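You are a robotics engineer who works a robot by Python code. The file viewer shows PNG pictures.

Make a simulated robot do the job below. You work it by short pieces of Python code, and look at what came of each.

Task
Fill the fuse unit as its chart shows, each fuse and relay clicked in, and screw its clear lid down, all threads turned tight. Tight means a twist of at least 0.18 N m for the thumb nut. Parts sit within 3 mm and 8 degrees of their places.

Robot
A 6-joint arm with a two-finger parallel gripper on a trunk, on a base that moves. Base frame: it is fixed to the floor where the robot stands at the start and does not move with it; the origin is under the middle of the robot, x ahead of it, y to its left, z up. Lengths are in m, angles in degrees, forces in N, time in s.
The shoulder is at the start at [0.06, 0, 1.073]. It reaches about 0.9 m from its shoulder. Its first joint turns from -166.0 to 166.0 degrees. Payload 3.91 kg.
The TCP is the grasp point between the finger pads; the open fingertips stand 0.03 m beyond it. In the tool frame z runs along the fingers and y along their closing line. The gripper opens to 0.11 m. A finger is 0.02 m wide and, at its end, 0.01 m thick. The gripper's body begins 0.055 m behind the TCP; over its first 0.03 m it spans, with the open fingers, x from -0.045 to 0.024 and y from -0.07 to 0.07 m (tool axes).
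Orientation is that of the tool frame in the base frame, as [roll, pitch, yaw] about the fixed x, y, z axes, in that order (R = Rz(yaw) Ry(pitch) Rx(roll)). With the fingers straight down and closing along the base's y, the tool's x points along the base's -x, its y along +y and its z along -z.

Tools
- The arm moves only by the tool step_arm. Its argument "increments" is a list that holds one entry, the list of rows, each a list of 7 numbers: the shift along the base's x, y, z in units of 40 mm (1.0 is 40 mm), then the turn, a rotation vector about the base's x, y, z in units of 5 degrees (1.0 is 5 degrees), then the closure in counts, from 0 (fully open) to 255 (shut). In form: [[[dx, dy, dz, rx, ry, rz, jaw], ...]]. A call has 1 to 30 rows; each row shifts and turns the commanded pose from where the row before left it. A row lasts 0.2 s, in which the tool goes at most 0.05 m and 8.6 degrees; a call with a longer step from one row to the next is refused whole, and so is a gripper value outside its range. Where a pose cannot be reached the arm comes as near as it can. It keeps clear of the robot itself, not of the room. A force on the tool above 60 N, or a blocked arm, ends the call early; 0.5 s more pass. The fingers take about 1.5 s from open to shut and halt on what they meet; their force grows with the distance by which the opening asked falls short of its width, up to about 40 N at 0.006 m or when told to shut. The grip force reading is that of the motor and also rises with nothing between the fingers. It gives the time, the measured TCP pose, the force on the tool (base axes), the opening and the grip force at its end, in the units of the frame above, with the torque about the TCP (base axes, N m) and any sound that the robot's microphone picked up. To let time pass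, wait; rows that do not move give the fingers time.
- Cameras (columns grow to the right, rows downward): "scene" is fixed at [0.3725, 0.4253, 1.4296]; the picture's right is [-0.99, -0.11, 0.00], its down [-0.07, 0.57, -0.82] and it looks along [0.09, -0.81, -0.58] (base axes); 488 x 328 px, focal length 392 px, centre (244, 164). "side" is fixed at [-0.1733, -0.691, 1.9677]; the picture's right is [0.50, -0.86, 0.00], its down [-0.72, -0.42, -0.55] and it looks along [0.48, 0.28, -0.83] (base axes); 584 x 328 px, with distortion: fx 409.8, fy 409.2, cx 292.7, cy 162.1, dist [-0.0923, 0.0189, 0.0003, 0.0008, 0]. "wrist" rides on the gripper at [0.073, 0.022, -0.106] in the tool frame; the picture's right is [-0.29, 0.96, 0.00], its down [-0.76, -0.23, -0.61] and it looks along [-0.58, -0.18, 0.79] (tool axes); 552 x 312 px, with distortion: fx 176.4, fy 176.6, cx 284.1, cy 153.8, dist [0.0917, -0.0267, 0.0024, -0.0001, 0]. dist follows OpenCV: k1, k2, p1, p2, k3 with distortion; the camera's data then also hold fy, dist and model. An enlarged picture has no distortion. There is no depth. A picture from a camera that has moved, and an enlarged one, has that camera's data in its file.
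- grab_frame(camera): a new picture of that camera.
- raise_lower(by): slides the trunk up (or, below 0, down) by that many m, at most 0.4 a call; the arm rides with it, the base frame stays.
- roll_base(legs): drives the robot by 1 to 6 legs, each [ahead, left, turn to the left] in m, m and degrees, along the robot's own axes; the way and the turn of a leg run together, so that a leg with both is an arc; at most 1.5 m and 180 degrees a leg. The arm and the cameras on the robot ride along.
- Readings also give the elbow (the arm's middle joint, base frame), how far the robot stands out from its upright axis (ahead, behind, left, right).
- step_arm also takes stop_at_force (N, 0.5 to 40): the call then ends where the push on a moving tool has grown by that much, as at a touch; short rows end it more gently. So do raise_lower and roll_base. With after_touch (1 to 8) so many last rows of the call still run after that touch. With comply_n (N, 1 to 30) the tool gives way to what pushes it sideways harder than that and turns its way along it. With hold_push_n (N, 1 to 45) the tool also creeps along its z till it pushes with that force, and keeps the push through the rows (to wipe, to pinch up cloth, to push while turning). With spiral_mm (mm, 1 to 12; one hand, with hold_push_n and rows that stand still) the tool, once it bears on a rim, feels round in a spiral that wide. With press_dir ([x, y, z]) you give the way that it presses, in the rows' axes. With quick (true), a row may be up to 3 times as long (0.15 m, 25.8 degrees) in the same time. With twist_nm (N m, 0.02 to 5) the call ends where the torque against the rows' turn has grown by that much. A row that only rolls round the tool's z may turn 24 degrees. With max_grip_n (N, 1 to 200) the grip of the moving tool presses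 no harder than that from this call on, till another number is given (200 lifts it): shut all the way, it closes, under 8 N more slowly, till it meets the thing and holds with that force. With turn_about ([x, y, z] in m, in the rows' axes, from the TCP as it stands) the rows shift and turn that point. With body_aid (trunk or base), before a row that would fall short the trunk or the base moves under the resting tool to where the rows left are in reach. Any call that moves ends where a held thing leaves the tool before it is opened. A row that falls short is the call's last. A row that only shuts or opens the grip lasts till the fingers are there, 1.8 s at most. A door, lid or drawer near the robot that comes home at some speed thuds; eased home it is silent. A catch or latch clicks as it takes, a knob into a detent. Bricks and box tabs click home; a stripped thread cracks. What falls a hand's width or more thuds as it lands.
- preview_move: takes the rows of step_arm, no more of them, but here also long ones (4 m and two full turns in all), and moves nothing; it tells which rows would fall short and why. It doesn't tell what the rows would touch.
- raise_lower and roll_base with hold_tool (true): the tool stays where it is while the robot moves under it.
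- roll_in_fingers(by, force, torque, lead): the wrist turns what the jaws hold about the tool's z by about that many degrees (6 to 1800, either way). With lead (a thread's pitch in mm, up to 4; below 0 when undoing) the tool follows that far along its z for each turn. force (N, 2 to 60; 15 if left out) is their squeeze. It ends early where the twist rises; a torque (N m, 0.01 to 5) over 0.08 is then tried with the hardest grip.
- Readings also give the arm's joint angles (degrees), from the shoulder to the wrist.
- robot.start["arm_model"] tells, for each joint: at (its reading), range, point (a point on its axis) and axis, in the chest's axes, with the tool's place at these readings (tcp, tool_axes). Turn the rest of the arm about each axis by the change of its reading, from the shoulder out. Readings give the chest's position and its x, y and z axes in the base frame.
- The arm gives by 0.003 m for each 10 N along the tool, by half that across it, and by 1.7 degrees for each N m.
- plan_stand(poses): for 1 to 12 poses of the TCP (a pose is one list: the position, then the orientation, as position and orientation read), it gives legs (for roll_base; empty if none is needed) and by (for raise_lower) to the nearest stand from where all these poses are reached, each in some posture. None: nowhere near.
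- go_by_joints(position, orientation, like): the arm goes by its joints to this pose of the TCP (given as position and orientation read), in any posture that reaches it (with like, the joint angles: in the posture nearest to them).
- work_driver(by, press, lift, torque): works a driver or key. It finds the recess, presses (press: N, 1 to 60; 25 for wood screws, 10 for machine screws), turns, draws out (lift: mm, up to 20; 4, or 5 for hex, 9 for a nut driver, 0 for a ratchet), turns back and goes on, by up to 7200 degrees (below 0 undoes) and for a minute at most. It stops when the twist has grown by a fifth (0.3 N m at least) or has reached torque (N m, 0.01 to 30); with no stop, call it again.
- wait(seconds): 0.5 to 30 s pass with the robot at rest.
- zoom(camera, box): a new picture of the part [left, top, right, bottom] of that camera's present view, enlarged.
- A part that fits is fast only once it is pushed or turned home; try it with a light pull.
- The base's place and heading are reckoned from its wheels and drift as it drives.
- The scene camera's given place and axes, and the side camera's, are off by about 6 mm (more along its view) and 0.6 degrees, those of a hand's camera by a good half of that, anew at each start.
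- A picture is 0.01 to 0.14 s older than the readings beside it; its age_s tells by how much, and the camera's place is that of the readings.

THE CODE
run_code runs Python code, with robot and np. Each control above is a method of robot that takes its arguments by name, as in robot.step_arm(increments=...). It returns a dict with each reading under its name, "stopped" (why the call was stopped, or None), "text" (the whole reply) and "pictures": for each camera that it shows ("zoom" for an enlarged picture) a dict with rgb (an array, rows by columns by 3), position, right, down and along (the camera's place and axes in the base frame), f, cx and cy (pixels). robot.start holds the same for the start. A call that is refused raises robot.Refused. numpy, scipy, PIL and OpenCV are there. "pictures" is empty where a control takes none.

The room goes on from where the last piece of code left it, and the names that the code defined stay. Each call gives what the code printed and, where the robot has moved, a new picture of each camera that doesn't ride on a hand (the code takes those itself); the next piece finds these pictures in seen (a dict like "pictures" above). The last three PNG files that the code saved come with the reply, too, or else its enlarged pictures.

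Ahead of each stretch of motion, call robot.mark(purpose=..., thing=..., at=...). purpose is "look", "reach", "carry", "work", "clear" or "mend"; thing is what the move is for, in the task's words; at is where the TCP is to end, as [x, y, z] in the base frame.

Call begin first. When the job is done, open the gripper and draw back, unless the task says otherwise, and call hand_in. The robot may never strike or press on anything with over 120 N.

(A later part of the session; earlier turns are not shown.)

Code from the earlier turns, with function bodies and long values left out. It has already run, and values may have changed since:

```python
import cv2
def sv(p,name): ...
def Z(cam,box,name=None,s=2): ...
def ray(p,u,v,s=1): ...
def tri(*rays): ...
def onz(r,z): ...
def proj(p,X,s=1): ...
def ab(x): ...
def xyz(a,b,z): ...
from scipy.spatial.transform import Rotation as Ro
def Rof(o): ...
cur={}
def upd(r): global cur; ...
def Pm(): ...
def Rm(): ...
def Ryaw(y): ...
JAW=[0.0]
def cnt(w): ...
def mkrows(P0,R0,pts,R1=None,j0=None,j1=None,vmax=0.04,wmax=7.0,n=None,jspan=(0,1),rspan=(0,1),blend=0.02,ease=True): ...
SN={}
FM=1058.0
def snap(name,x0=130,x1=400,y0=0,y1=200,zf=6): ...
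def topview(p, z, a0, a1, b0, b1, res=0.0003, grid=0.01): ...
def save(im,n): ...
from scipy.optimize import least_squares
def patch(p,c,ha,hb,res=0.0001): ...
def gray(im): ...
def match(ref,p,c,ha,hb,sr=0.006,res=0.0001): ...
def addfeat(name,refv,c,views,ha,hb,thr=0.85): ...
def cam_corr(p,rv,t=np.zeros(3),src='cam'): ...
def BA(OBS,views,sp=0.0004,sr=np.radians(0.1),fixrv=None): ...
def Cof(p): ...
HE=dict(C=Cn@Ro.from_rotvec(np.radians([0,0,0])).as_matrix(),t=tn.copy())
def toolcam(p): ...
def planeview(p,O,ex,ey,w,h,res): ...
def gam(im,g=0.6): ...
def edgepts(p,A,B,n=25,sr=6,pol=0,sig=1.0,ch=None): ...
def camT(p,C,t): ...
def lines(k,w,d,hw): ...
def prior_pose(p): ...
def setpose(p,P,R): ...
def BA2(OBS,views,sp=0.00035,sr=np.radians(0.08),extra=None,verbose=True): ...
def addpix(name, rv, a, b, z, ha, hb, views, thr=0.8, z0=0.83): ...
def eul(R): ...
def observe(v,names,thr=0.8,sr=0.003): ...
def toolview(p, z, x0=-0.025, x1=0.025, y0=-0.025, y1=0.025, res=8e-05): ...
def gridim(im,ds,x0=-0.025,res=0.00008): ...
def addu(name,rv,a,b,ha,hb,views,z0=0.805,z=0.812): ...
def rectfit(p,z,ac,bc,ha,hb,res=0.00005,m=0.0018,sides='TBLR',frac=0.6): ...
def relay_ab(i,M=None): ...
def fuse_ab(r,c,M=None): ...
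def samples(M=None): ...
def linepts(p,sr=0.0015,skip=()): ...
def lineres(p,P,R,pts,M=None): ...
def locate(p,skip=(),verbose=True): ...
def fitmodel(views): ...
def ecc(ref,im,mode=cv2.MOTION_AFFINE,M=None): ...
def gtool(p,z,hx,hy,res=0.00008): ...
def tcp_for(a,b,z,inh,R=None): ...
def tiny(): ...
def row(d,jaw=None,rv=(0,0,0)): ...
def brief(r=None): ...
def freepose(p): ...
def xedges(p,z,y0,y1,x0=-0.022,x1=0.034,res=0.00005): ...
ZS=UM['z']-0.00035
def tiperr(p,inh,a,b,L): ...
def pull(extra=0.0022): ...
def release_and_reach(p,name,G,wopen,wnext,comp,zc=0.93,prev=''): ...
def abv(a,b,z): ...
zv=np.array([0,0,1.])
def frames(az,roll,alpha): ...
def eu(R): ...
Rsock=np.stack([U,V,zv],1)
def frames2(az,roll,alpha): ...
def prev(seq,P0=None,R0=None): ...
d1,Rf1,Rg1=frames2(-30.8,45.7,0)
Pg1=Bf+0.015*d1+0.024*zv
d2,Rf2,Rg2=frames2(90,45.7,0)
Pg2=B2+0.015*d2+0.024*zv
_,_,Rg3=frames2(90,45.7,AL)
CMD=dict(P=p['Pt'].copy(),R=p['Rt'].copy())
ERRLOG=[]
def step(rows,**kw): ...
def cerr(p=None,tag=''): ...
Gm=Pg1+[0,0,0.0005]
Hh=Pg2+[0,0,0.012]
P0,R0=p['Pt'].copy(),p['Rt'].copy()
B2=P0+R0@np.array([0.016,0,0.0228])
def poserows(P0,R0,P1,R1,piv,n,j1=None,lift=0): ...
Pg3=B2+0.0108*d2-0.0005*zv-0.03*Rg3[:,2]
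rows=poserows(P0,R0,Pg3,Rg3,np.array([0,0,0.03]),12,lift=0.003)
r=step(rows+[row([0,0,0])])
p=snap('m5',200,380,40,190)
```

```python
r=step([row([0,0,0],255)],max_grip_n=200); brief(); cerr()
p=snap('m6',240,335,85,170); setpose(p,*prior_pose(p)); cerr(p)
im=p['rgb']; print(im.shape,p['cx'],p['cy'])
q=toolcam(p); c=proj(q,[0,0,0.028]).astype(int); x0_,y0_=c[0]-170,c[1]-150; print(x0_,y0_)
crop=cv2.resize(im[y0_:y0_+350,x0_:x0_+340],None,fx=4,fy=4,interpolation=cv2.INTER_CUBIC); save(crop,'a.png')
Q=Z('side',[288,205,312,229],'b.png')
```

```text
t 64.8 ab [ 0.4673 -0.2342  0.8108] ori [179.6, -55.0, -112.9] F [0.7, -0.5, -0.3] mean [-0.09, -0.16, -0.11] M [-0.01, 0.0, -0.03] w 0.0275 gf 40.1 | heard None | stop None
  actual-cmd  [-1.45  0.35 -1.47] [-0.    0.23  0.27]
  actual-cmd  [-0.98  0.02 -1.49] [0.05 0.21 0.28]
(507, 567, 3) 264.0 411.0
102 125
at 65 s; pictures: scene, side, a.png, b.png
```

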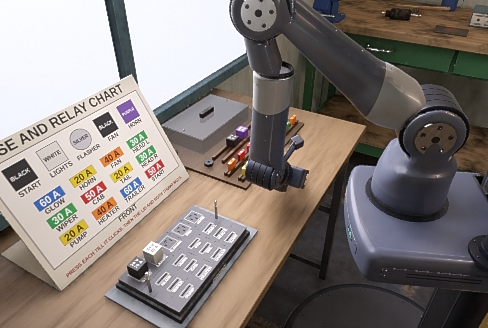

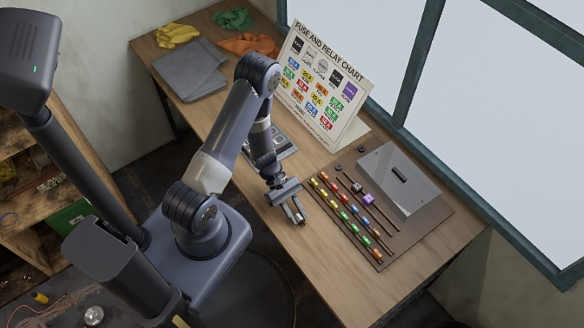

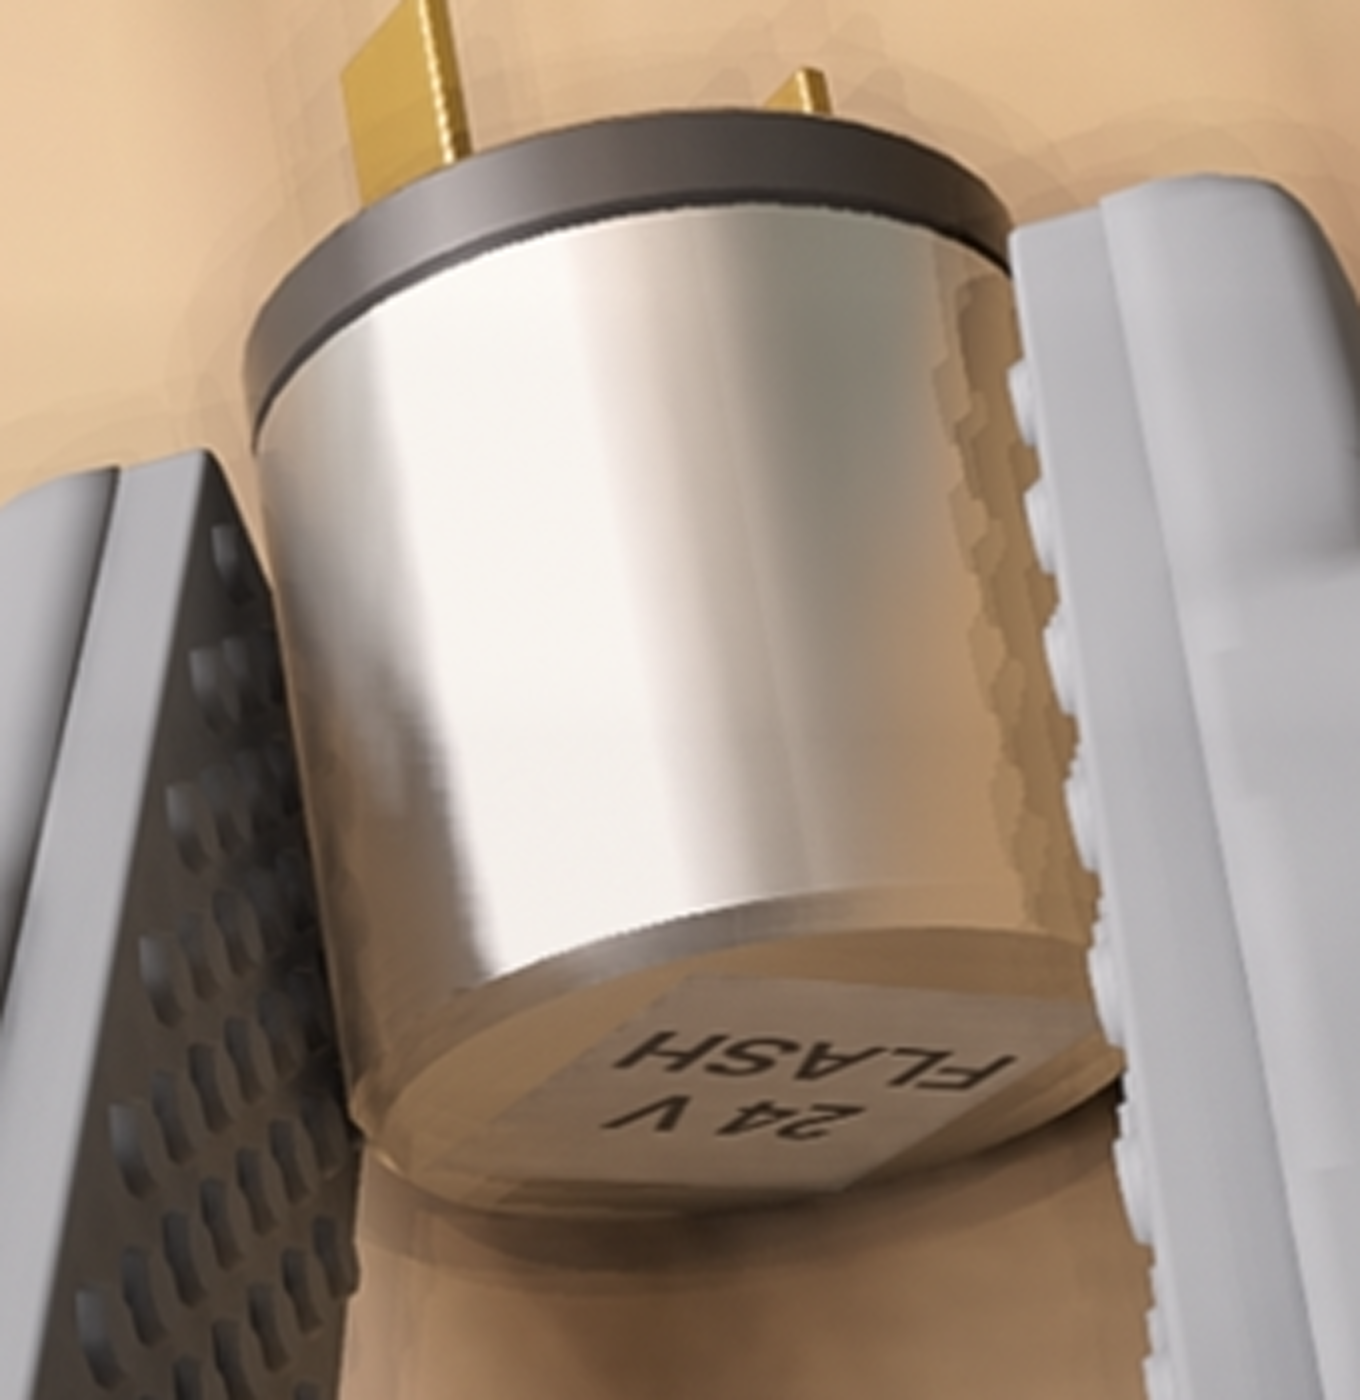

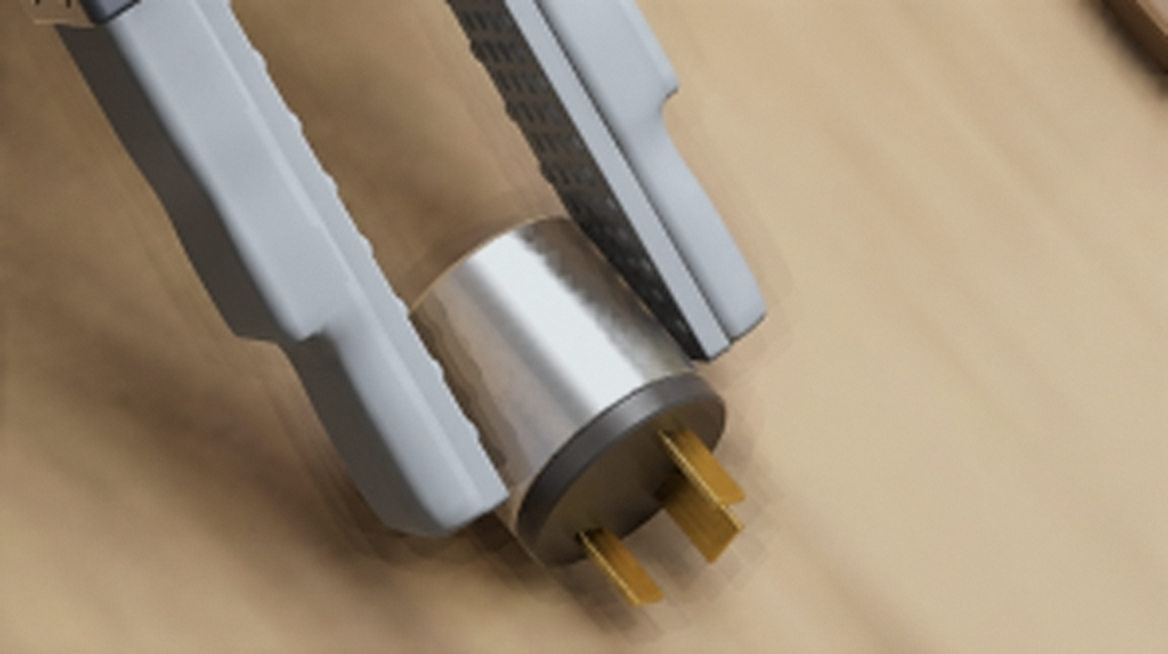

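```python
def fl_edges(L=0.0115,w=0.0063,t=0.0008,sb=0.00835,sa=0.00805):
    E=[]
    for c,ax in(((0,-sb),0),((0,sb),0),((sa,0),1)):
        h=np.array([w/2,t/2]) if ax==0 else np.array([t/2,w/2])
        cs=[np.array(c)+h*s for s in((1,1),(1,-1),(-1,-1),(-1,1))]
        for i in range(4):
            E.append((np.r_[cs[i],-L],np.r_[cs[(i+1)%4],-L])); E.append((np.r_[cs[i],-L],np.r_[cs[i],0]))
    return E
def drawfl(p,Rf,tf,c,half,k,r=0.0143):
    q=toolcam(p); x0,y0=int(c[0]-half[0]),int(c[1]-half[1])
    im=cv2.resize(p['rgb'][y0:y0+2*half[1],x0:x0+2*half[0]],None,fx=k,fy=k,interpolation=cv2.INTER_CUBIC)
    def pp(X): return tuple(np.round(((proj(q,Rf@X+tf)-[x0,y0])*k-0.5)*16).astype(int))
    if Rf is not None:
        for A,B in fl_edges(): cv2.line(im,pp(A),pp(B),(0,0,255),1,cv2.LINE_AA,4)
        for zz in(0.0005,0.003):
            for a in np.radians(np.arange(0,360,3)): cv2.circle(im,pp(np.array([r*np.cos(a),r*np.sin(a),zz])),16,(255,0,0),-1,cv2.LINE_AA,4)
    return im,(x0,y0)
Rf4=Rg2.T@Rf2; tf4=np.array([0.016,0,0.0228])
Rf6=p['Rt'].T@Rf2; tf6=p['Rt'].T@(B2-p['Pt']); tf6[1]=0; print(tf6)
c=proj(toolcam(SN['m4']),tf4+Rf4@[0,0,-0.005]); im,o4=drawfl(SN['m4'],Rf4,tf4,c,(115,100),6); save(im,'a.png')
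c=proj(toolcam(p),tf6+Rf6@[0,0,0]); im,o6=drawfl(p,Rf6,tf6,c,(115,75),6); save(im,'b.png'); print(o4,o6)
```

```text
[0.0079 0.     0.0377]
(344, 315) (142, 121)
at 65 s; pictures: a.png, b.png
```

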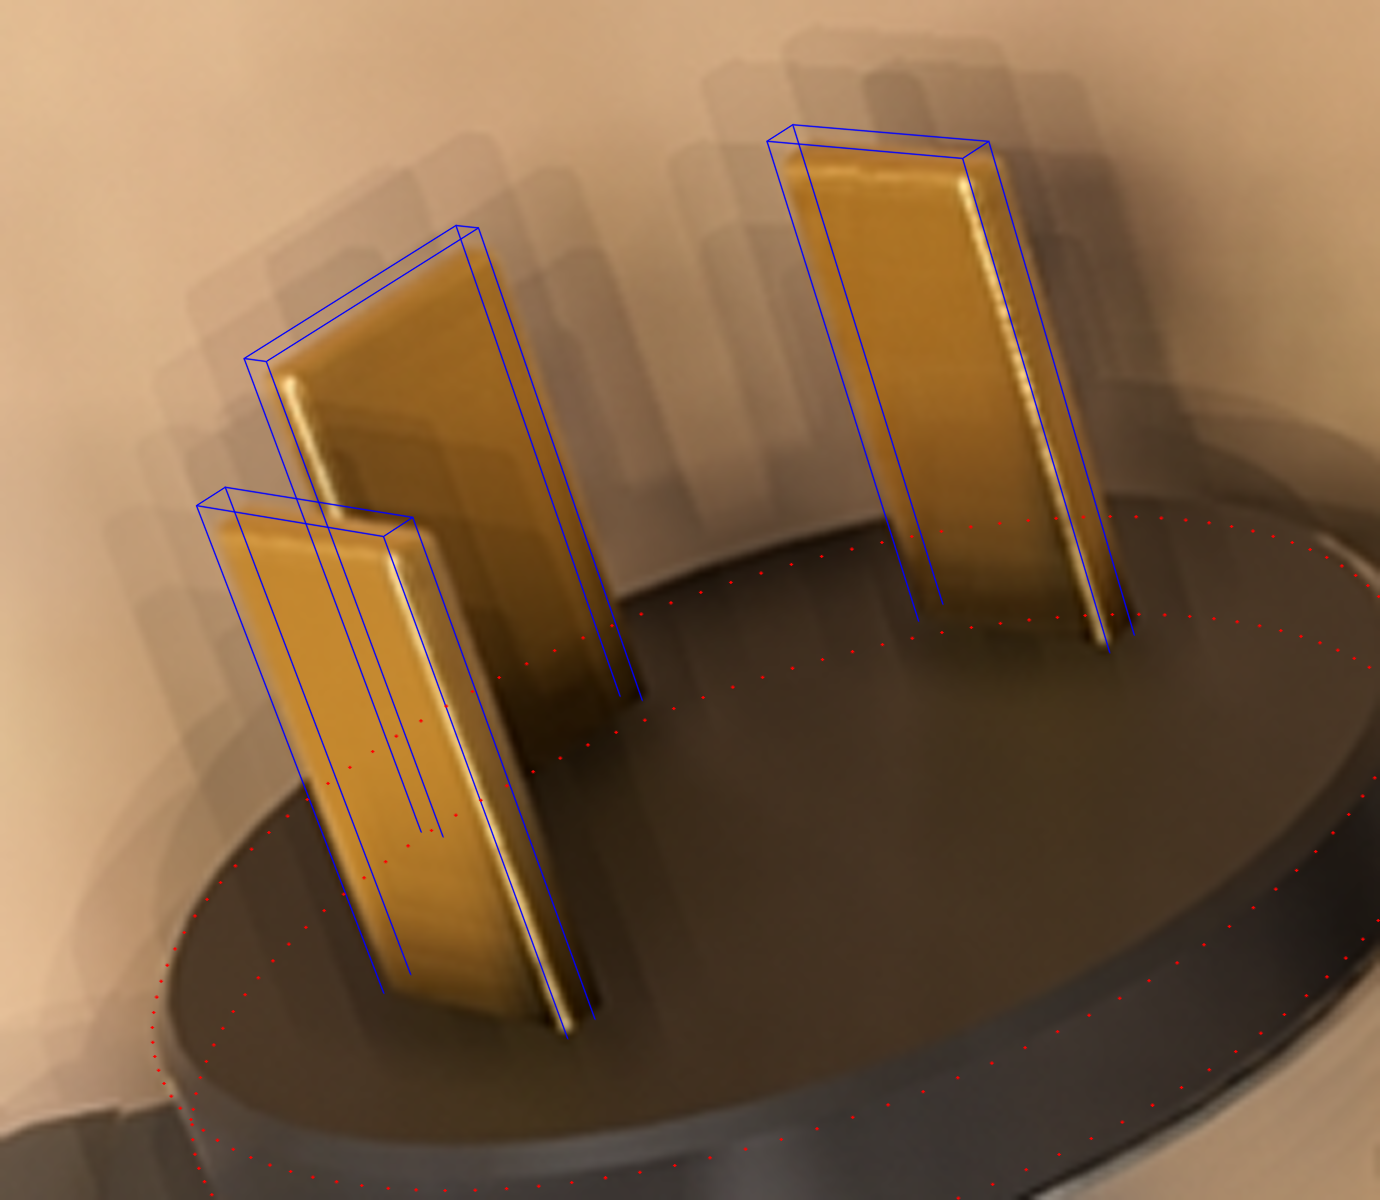

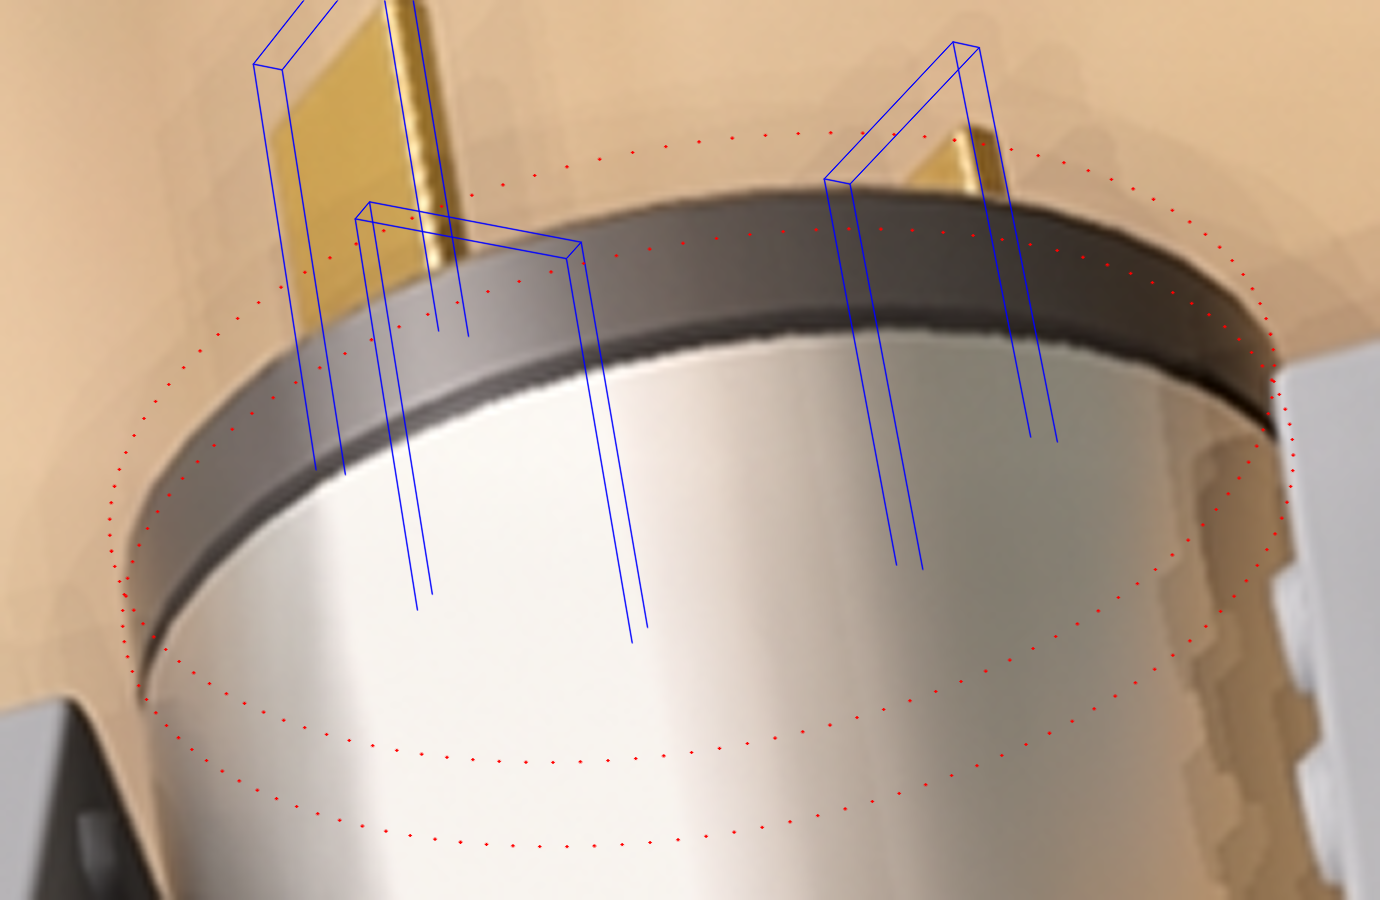

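```python
p=SN['m6']; q=toolcam(p); o6=np.array(o6)
rim=np.array([(128,545),(165,465),(230,392),(300,340),(480,257),(560,228),(650,204),(760,190),(860,187),(1050,208),(1130,236),(1200,275),(1255,325)])/6+o6
bnd=np.array([(143,700),(175,622),(250,535),(340,473),(450,421),(600,370),(750,339),(900,327),(1050,338),(1170,370),(1250,415)])/6+o6
def refine(pts):
    out=[]
    for i,c in enumerate(pts):
        t=pts[min(i+1,len(pts)-1)]-pts[max(i-1,0)]; t/=np.linalg.norm(t); e=edgepts(p,c-t*0.3,c+t*0.3,2,2.0,sig=0.7)
        out.append(e.mean(0) if len(e) else c)
    return np.array(out)
rim,bnd=refine(rim),refine(bnd)
def seg(a,b): return edgepts(p,np.array(a)/6+o6,np.array(b)/6+o6,5,2,sig=0.7)
eA1=seg((273,160),(298,310)); eA2=seg((428,10),(466,235)); eAt=seg((285,112),(372,20)); eBt=seg((918,172),(950,138)); eB2=seg((997,145),(1005,178))
def model(x):
    Rf=Rf6@Ro.from_rotvec([0,0,x[3]]).as_matrix(); Rf=Ro.from_rotvec([0,x[4],0]).as_matrix()@Rf; return Rf,tf6+x[:3]
def dl(pts,A,B):
    t=(B-A)/np.linalg.norm(B-A); return (pts-A)@np.array([-t[1],t[0]])
ang=np.radians(np.arange(0,360,0.1))
def f(x):
    Rf,tf=model(x); P=lambda X:proj(q,Rf@np.array(X)+tf); res=[[x[1]/0.0002,x[4]/np.radians(0.2),(x[5]-0.0144)/0.00007,(x[6]-0.003)/0.0005,(x[7]-0.0006)/0.0002]]
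    for pts,zz in((rim,x[7]),(bnd,x[6])):
        d=np.c_[(pts-[p['cx'],p['cy']])/FM,np.ones(len(pts))]@HE['C'].T@Rf; o=Rf.T@(HE['t']-tf); X=o+d*((zz-o[2])/d[:,2])[:,None]
        res.append((np.hypot(X[:,0],X[:,1])-x[5])/0.00015)
    L=0.011;w=0.00305;t=0.00035;s=0.00835
    res+=[dl(eA1,P([w,-s-t,-L]),P([w,-s-t,0]))/0.5,dl(eA2,P([-w,-s+t,-L]),P([-w,-s+t,0]))/0.5,dl(eAt,P([w,-s-t,-L]),P([-w,-s-t,-L]))/0.5,dl(eBt,P([w,s-t,-L]),P([-w,s-t,-L]))/0.5,dl(eB2,P([-w,s+t,-L]),P([-w,s+t,0]))/0.5]
    return np.concatenate(res)
s=least_squares(f,np.r_[0,0,0,0,0,0.0144,0.003,0.0006],x_scale=1e-3,loss='soft_l1'); print(s.x*1000,np.degrees(s.x[3:5]),s.cost); print(np.round(s.fun,1))
print('sd',np.sqrt(np.diag(np.linalg.inv(s.jac.T@s.jac)))*1000)
RfH,tfH=model(s.x); print(tfH,'world',ab(p['Pt']+p['Rt']@tfH))
fl_edges.__defaults__=(0.011,0.0063,0.0008,0.00835,0.00805)
im,_=drawfl(p,RfH,tfH,proj(q,tfH)+[0,-5],(115,85),5,r=s.x[5]); save(im,'a.png')
im=planeview(q,tfH+RfH@[0.016,0.016,0.0305],-RfH[:,1],-RfH[:,0],0.032,0.032,0.00005); save(gridim(im,(-0.009,0,0.009),-0.016,0.00005),'b.png')
```

```text
[ -0.7961   0.1829  -1.4295 -30.187    1.7161  14.3304   4.1711   0.4731] [-1.7296  0.0983] 15.31666875570776
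[ 0.9  0.5 -1.   2.3 -0.6 -0.4 -0.8 -0.9 -0.  -1.5  1.1  0.9  0.8  0.6 -0.2 -0.4 -0.3 -0.3 -0.1 -0.4 -0.5 -0.3 -0.4 -0.  -0.1  0.6  0.3  0.3  0.3
  2.4  2.3  2.2  2.   1.8 -0.1 -0.6 -0.7 -0.7 -0.7  0.4  0.6  0.7  0.5 -0.1 -0.  -0.1 -0.2 -0.7 -1.2 -0.  -0.2 -0.2 -0.2 -0.3]
sd [0.1968 0.0667 0.5265 6.1939 3.5357 0.0784 0.1315 0.1205]
[0.0071 0.0002 0.0363] world [ 0.4677 -0.2683  0.7957]
at 65 s; pictures: a.png, b.png
```

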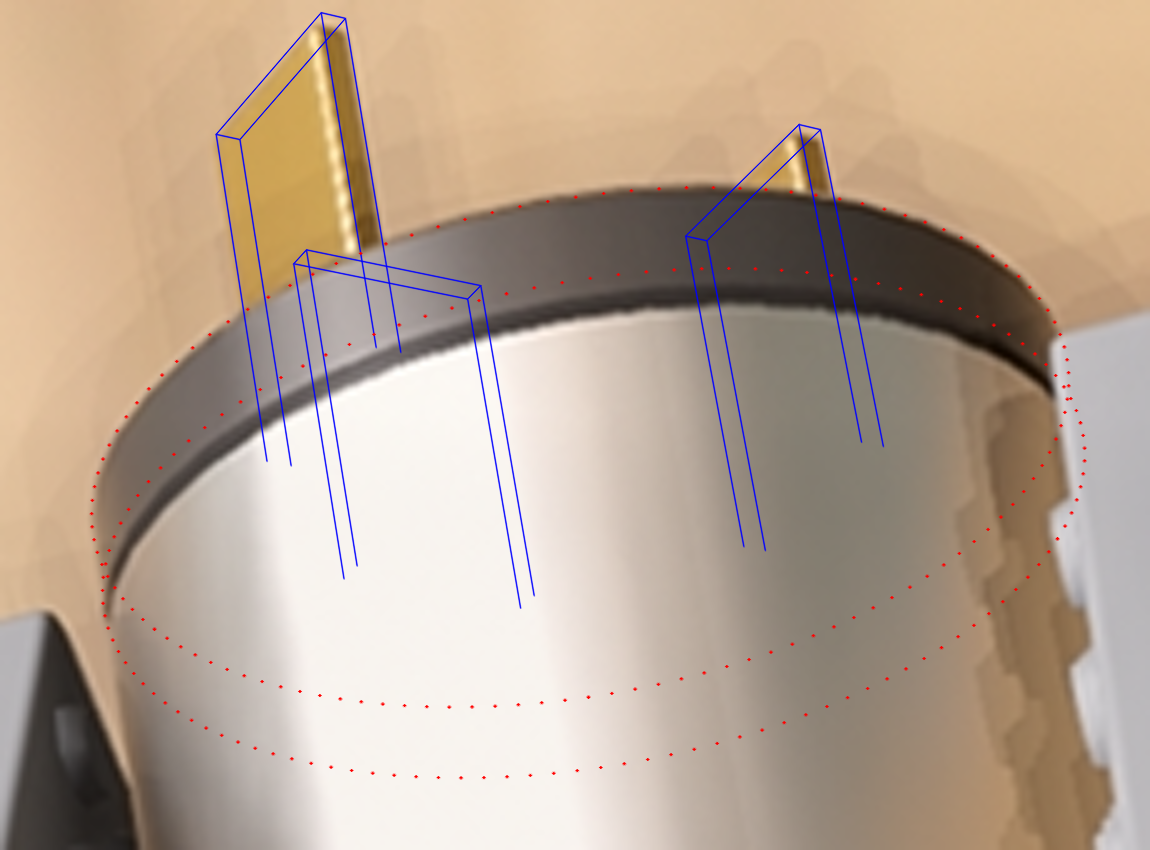

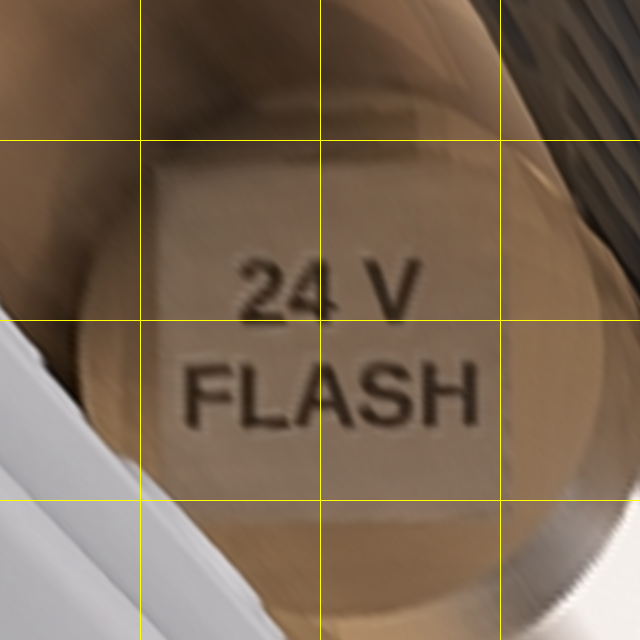

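```python
Ri=Rsock@RfH.T; Bs=xyz(*relay_ab(2),ZS+0.0005); Pi=Bs-Ri@tfH; print(ab(Pi),eu(Ri))
def pivrows(P0,R0,pts,R1,piv,**kw):
    rows=mkrows(P0+R0@piv,R0,pts,R1,**kw); R=R0.copy(); out=[]
    for w in rows:
        Rn=Ro.from_rotvec(np.array(w[3:6])*5,degrees=True).as_matrix()@R
        out.append([*map(float,np.array(w[:3])-(Rn-R)@piv/0.04),*w[3:]]); R=Rn
    return out
def handpts(w=0.03):
    pts=[]
    for x in(-0.024,0.024):
        for y in np.linspace(-0.07,0.07,15): pts+=[[x,y,-0.055],[x,y,-0.085]]
    for y in(-0.025,0,0.025): pts+=[[-0.045,y,-0.055],[-0.045,y,-0.11]]
    for x in(-0.01,0.01):
        for sy in(-1,1):
            for z in np.linspace(0.03,-0.055,12): pts.append([x,sy*(w/2+(0.01 if z>0.008 else 0.016)),z])
    for d in np.array(np.meshgrid([-1,1],[-1,1],[-1,1])).T.reshape(-1,3): pts.append(HE['t']+HE['C']@(d*0.016+[0,0,-0.014]))
    for a in np.radians(np.arange(0,360,20)):
        for z in(-0.11,-0.15,-0.2): pts.append([0.045*np.cos(a),0.045*np.sin(a),z])
    return np.array(pts)
def clear(rows,P,R,extra=()):
    hp=np.vstack([handpts()]+[np.array(e)[None] for e in extra]); out=[]
    for w in rows:
        P=P+np.array(w[:3])*0.04; R=Ro.from_rotvec(np.array(w[3:6])*5,degrees=True).as_matrix()@R
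        X=(hp@R.T+P)@Rsock
        ds=[np.hypot(np.hypot(X[:,0]-0.5475,X[:,1]-bs),np.clip(X[:,2]-0.87,0,None)).min() for bs in(0.008,0.230)]
        m=(X[:,1]>-0.14); ch=((0.705+(X[m,2]-0.781)*0.57-X[m,0])*0.87).min() if m.any() else 1
        out.append([*ds,ch,X[:,2].min()])
    return np.array(out)
P0,R0=p['Pt'].copy(),p['Rt'].copy(); CMD.update(P=P0.copy(),R=R0.copy())
B0=P0+R0@tfH; Bh=Bs+[0,0,0.021]
rows=pivrows(P0,R0,[np.r_[B0[:2],0.90],xyz(0.56,-0.05,0.935),np.r_[Bh[:2],0.915],Bh+[0,0,0.025]],Ri,tfH,rspan=(0.06,0.85),wmax=8.3,vmax=0.035,blend=0.04)
print(len(rows),np.abs(np.linalg.norm(np.array(rows)[:,:3],axis=1)).max()); print(clear(rows,P0,R0,[tfH+RfH@[0,0,-0.012]]).T)
print(robot.preview_move(increments=[rows])['text']); tiny()
```

```text
[0.5849 0.1081 0.849 ] [np.float64(-179.65450228576458), np.float64(35.1483043735811), np.float64(-157.06119434459504)]
18 0.949475893247082
[[0.0876 0.1084 0.1535 0.1738 0.1688 0.156  0.147  0.1275 0.1008 0.0808 0.0698 0.0536 0.0572 0.0789 0.102  0.0973 0.0796 0.0733]
 [0.2859 0.2941 0.324  0.3457 0.3516 0.3436 0.3279 0.3102 0.295  0.2767 0.2458 0.2145 0.184  0.155  0.1262 0.1003 0.0949 0.0941]
 [0.2158 0.2309 0.2559 0.2685 0.2413 0.2176 0.2145 0.2031 0.1953 0.1875 0.1802 0.1732 0.1664 0.1595 0.151  0.135  0.1246 0.1207]
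 [0.7977 0.826  0.8609 0.8901 0.9007 0.9066 0.9104 0.9142 0.9182 0.9215 0.9213 0.9176 0.9134 0.9092 0.9031 0.8781 0.8571 0.8492]]
every row is in reach
at 65 s; pictures: scene, side
```

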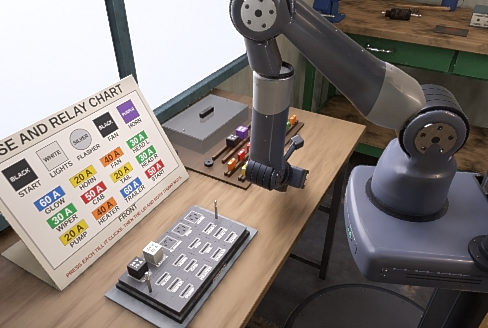

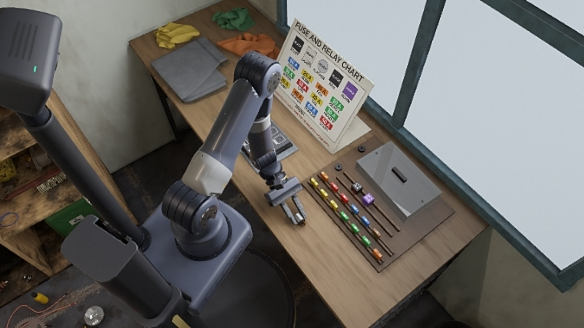

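```python
robot.mark(purpose='carry',thing='silver flasher to FLASHER',at=list(Pi))
rows=pivrows(P0,R0,[np.r_[B0[:2],0.90],xyz(0.56,-0.05,0.935),np.r_[Bh[:2],0.915],Bh+[0,0,0.025]],Ri,tfH,rspan=(0.06,0.85),n=22,blend=0.04)
rows+=[row([0,0,-z]) for z in(0.010,0.008,0.005,0.002,0)]
r=step(rows); brief(); cerr(); print(r['joint angles'])
p=snap('f1',130,430,0,190); locate(p); cerr(p)
def flerr(p):
    B=p['Pt']+p['Rt']@(tfH+RfH@[0,0,-0.011]); return (ab(B)-[*relay_ab(2),ZS])*1000, ab(Ro.from_matrix(p['Rt']@Ri.T).as_rotvec(degrees=True))
print(flerr(p)); save(p['rgb'],'a.png')
```

```text
t 71.0 ab [0.5863 0.1069 0.871 ] ori [-179.4, 35.1, -157.0] F [0.6, 0.4, 0.2] mean None M [-0.04, -0.01, -0.01] w 0.0275 gf 40.1 | heard None | stop None
  actual-cmd  [ 1.35 -1.18  1.03] [-0.18 -0.12 -0.09]
[-8.7, 45.5, 0.0, 106.7, 128.6, 10.2, -141.3]
f1 n 83 ok 81 med 0.018 mm pose [0.5869 0.1064 0.8706] [ 33.1966 -13.8638 -42.2149] vs prior [ 0.3623 -0.3463 -0.0285] [ 0.0168 -0.1047  0.0743]
  actual-cmd  [ 1.96 -1.71  0.63] [-0.16 -0.14 -0.01]
(array([ 2.0683, -1.841 , 11.1253]), array([-0.1585, -0.1409, -0.0132]))
at 71 s; pictures: scene, side, a.png
```

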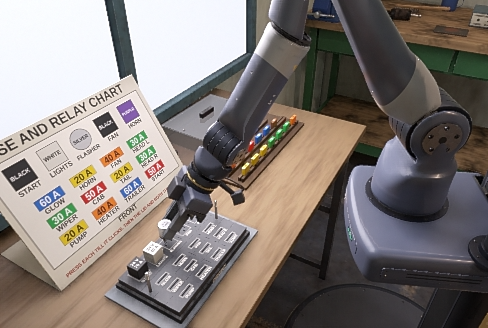

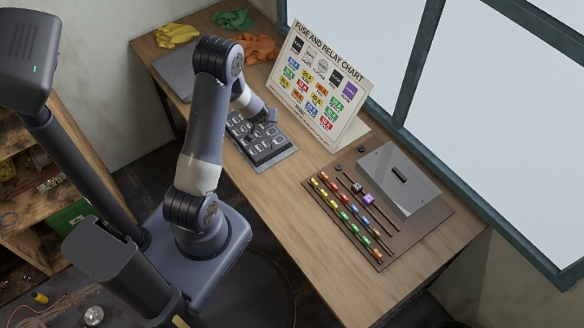

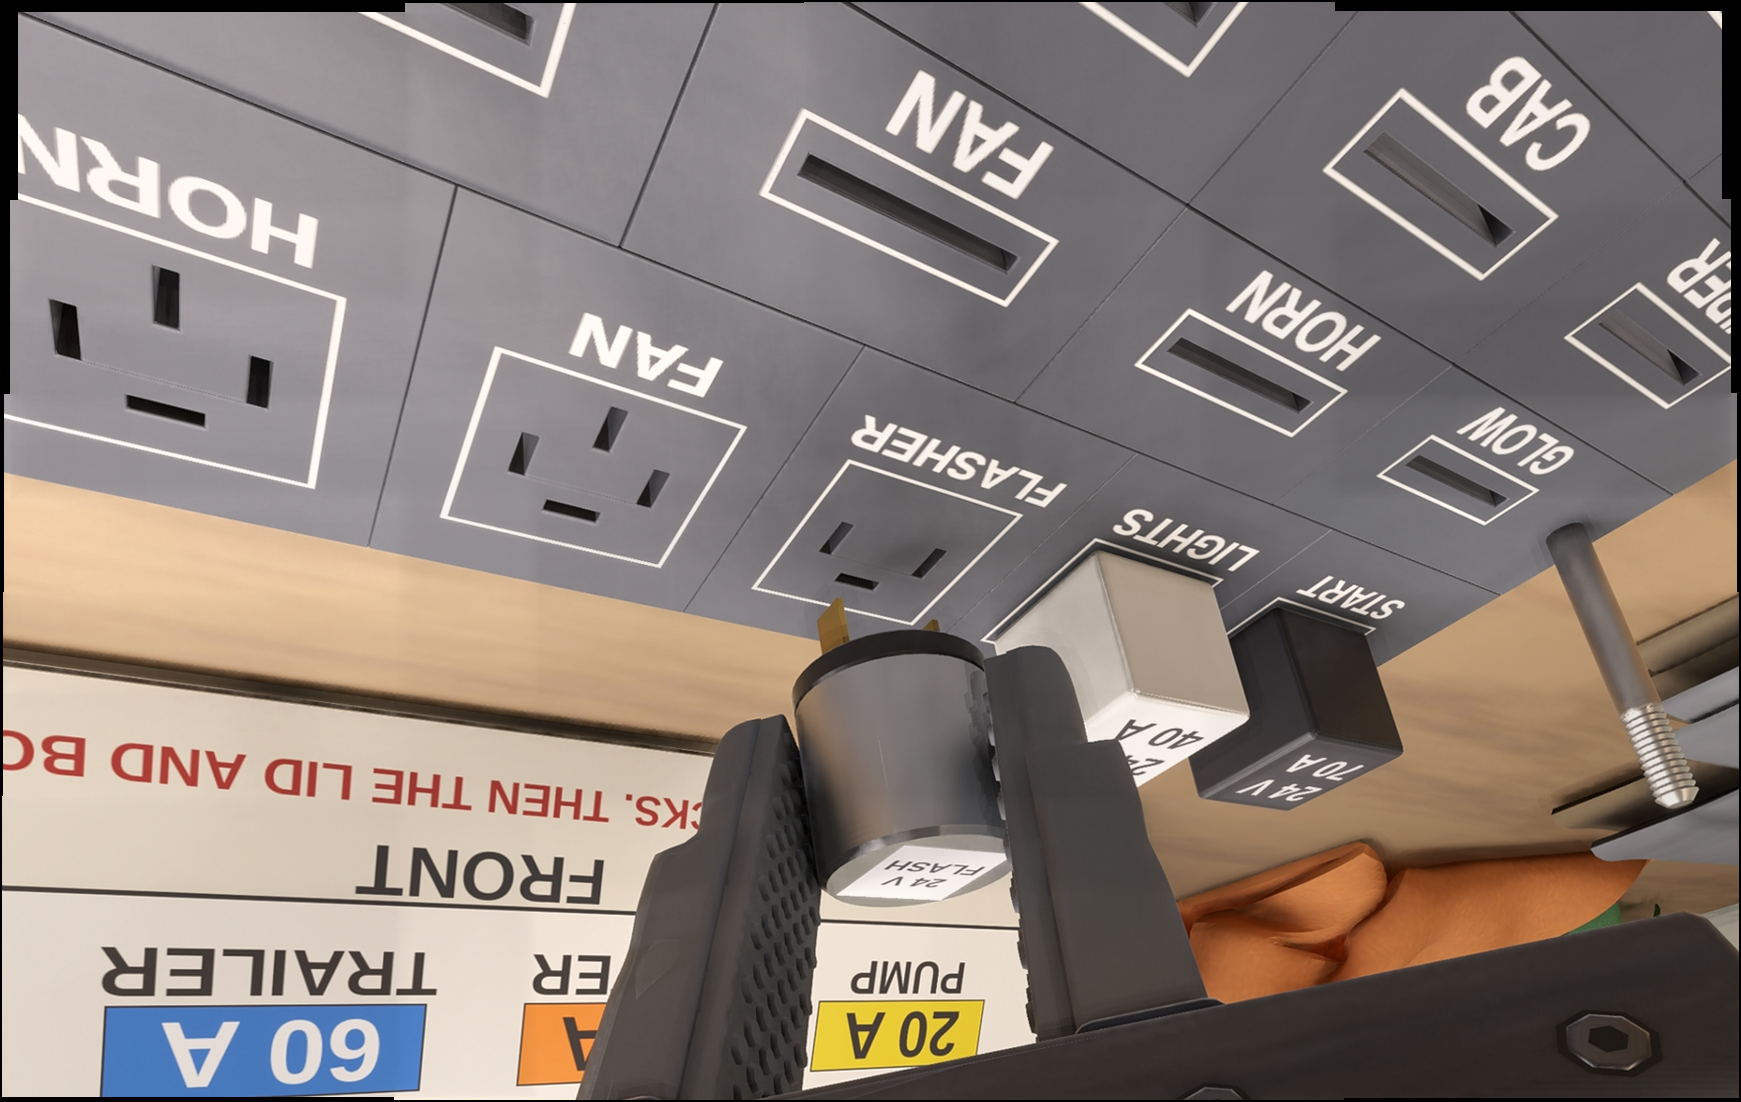

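```python
q=toolcam(p)
im=planeview(q,tfH+RfH@[0.016,0.016,0.0301],-RfH[:,1],-RfH[:,0],0.032,0.032,0.00005); a_=gridim(im,(-0.009,0,0.009),-0.016,0.00005)
im=topview(SN['v1'],0.8335,0.681-.016,0.681+.016,-0.4508-.016,-0.4508+.016,0.00005,0); b_=gridim(np.clip((im.astype(float)-180)*3.4,0,255).astype(np.uint8),(-0.009,0,0.009),-0.016,0.00005)
save(np.hstack([a_,b_]),'a.png')
im,_=drawfl(p,RfH,tfH,proj(q,tfH)+[0,-5],(115,85),4,r=0.01433); save(im,'b.png')
Q=Z('scene',[150,212,190,252],'c.png')
```

```text
at 71 s; pictures: a.png, b.png, c.png
```

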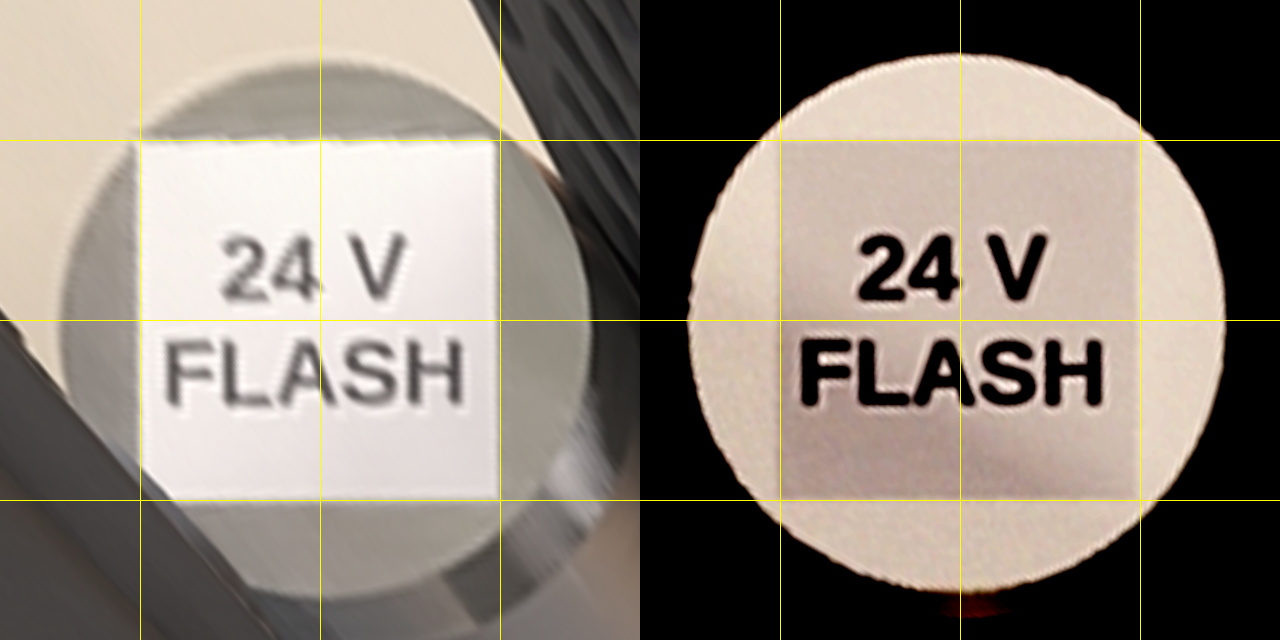

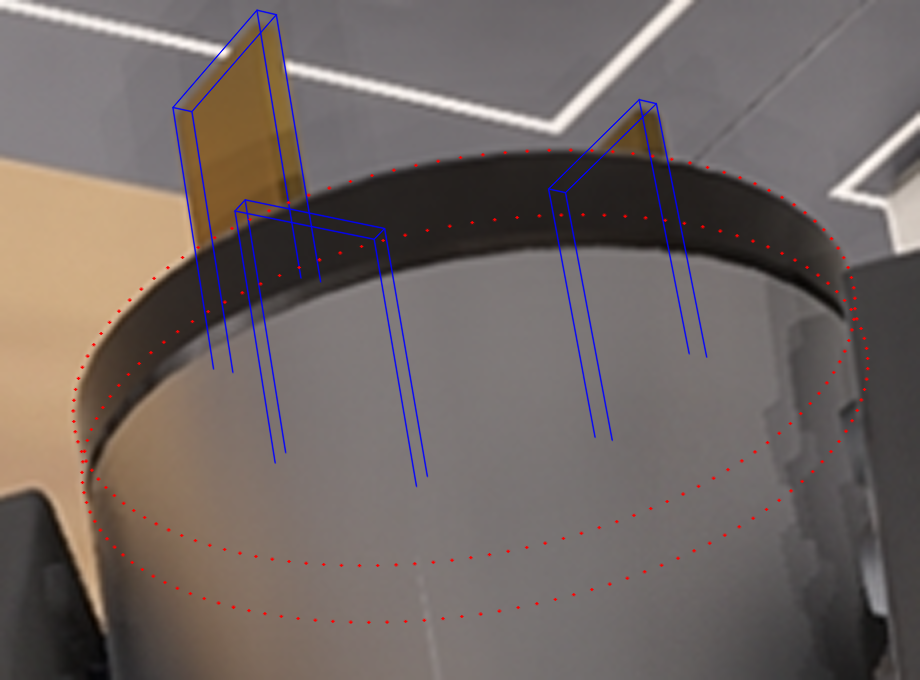

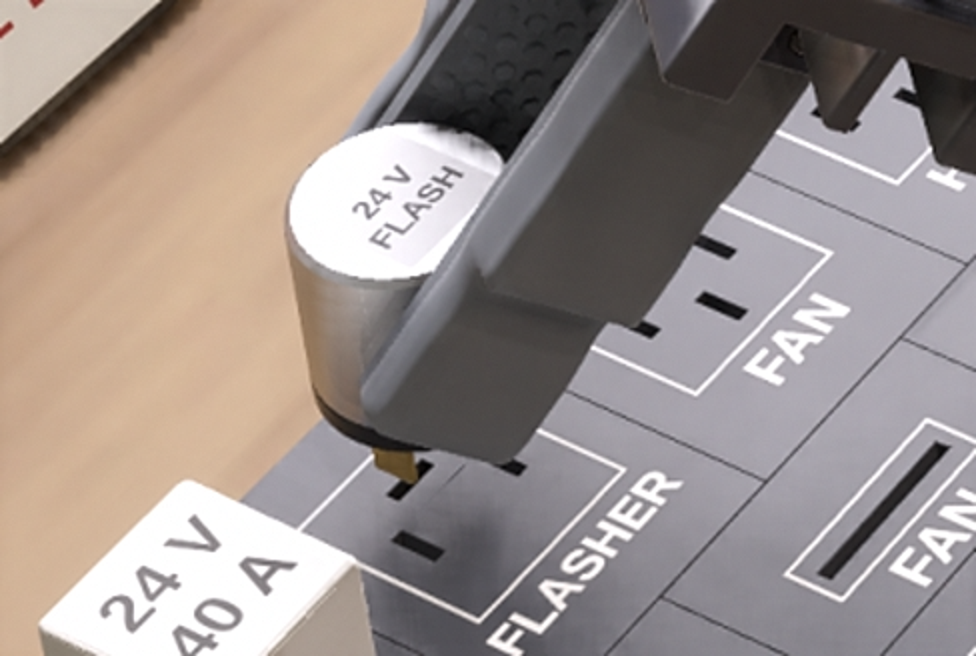

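```python
e,er=flerr(p); d=-xyz(e[0]*0.85,e[1]*0.85,e[2]-2.5)/1000
r=step([row(d*np.array([0.6,0.6,0.4]),rv=-xyz(*er)*0.5),row(d*np.array([0.4,0.4,0.4])),row(d*np.array([0,0,0.2])),row([0,0,0])]); brief(); print(r['joint angles'])
p=snap('f2',180,400,0,150); locate(p); cerr(p); print(flerr(p)); tiny()
```

```text
t 71.9 ab [0.585  0.1073 0.8607] ori [179.9, 35.0, -157.3] F [0.1, 0.8, 0.0] mean None M [0.0, 0.01, -0.01] w 0.0275 gf 39.8 | heard None | stop None
[-8.8, 46.8, 0.0, 106.8, 133.0, 11.3, -145.5]
f2 n 68 ok 67 med 0.014 mm pose [0.5843 0.1076 0.8622] [ 33.421  -13.4052 -42.3763] vs prior [-0.088  -0.1248  1.2228] [ 0.0386 -0.1359  0.0551]
  actual-cmd  [ 1.18 -2.11  0.85] [ 0.14  0.14 -0.03]
(array([-0.7399, -0.3784,  2.7261]), array([ 0.2195,  0.2107, -0.0191]))
at 72 s; pictures: scene, side
```

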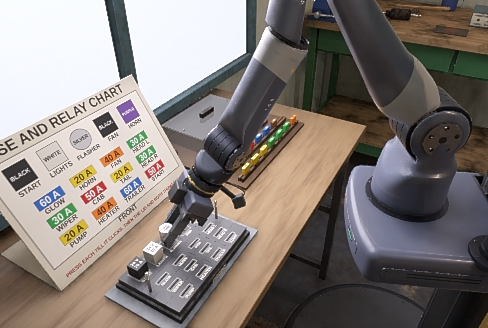

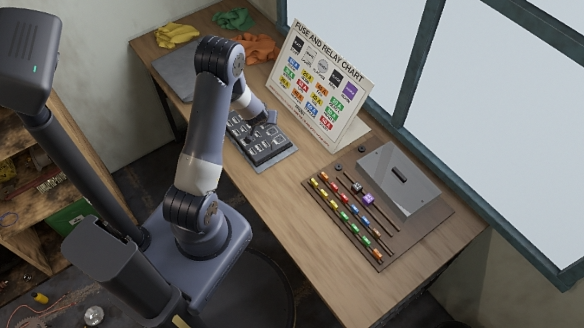

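```python
robot.mark(purpose='work',thing='silver flasher into FLASHER',at=list(Pi))
e,er=flerr(p); d=-xyz(e[0]*0.65,e[1]*0.65,0)/1000
r=step([row(d)]+[row([0,0,-0.0013])]*5,stop_at_force=5); brief()
p=snap('f3',180,400,0,150); locate(p); cerr(p); print(flerr(p))
im,_=drawfl(p,RfH,tfH,proj(toolcam(p),tfH)+[0,-25],(135,95),4,r=0.01433); save(im,'b.png')
```

```text
t 73.5 ab [0.5854 0.1092 0.8588] ori [-180.0, 35.1, -157.3] F [0.7, -1.1, 0.8] mean None M [-0.02, 0.03, -0.01] w 0.0275 gf 40.0 | heard None | stop stopped in row 5: the force on the tool changed by as much as was asked; the commanded pose now lies on the row's line, as far along as the tool got
f3 n 66 ok 65 med 0.014 mm pose [0.5845 0.1083 0.8594] [ 33.4443 -13.4486 -42.3654] vs prior [-0.5213 -0.6628  0.7837] [ 0.1212 -0.1114  0.017 ]
  actual-cmd  [ 0.85 -1.6   4.52] [ 0.15  0.09 -0.03]
(array([-0.5452,  0.3786, -0.0886]), array([ 0.2247,  0.1622, -0.0208]))
at 74 s; pictures: scene, side, b.png
```

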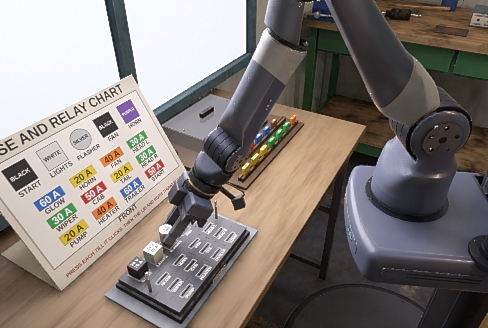

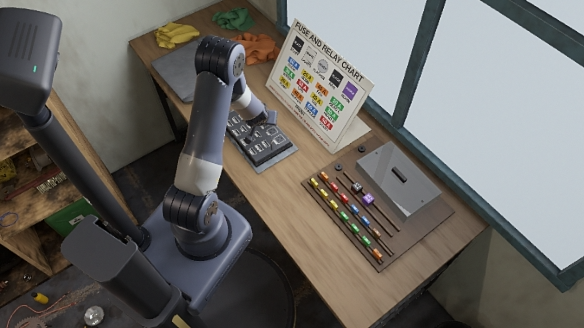

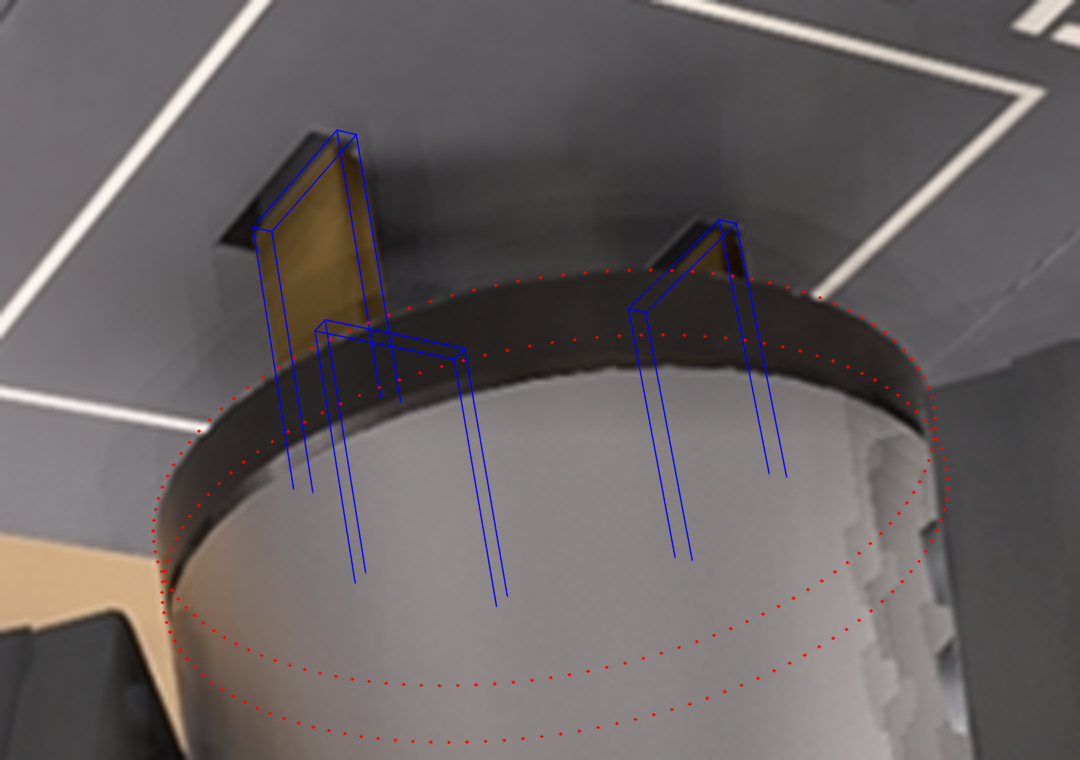

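```python
r=step([row(xyz(0.00055,-0.00035,0.0003)),row([0,0,0])]+[row([0,0,-0.0013])]*4,stop_at_force=5); brief()
p=snap('f4',180,400,0,150); locate(p); print(flerr(p))
im,_=drawfl(p,RfH,tfH,proj(toolcam(p),tfH)+[0,-25],(135,95),3,r=0.01433); save(im,'b.png')
```

```text
t 75.0 ab [0.5854 0.1073 0.8542] ori [179.9, 34.9, -157.4] F [-0.7, -0.3, 1.8] mean None M [-0.04, 0.01, -0.01] w 0.0275 gf 39.9 | heard None | stop None
f4 n 66 ok 65 med 0.017 mm pose [0.5847 0.1078 0.8548] [ 33.3282 -13.4242 -42.4434] vs prior [-0.2404 -0.0246  0.7023] [ 0.0613 -0.1866  0.034 ]
(array([-0.4274, -0.2821, -4.7014]), array([ 0.1414,  0.2441, -0.0915]))
at 75 s; pictures: scene, side, b.png
```

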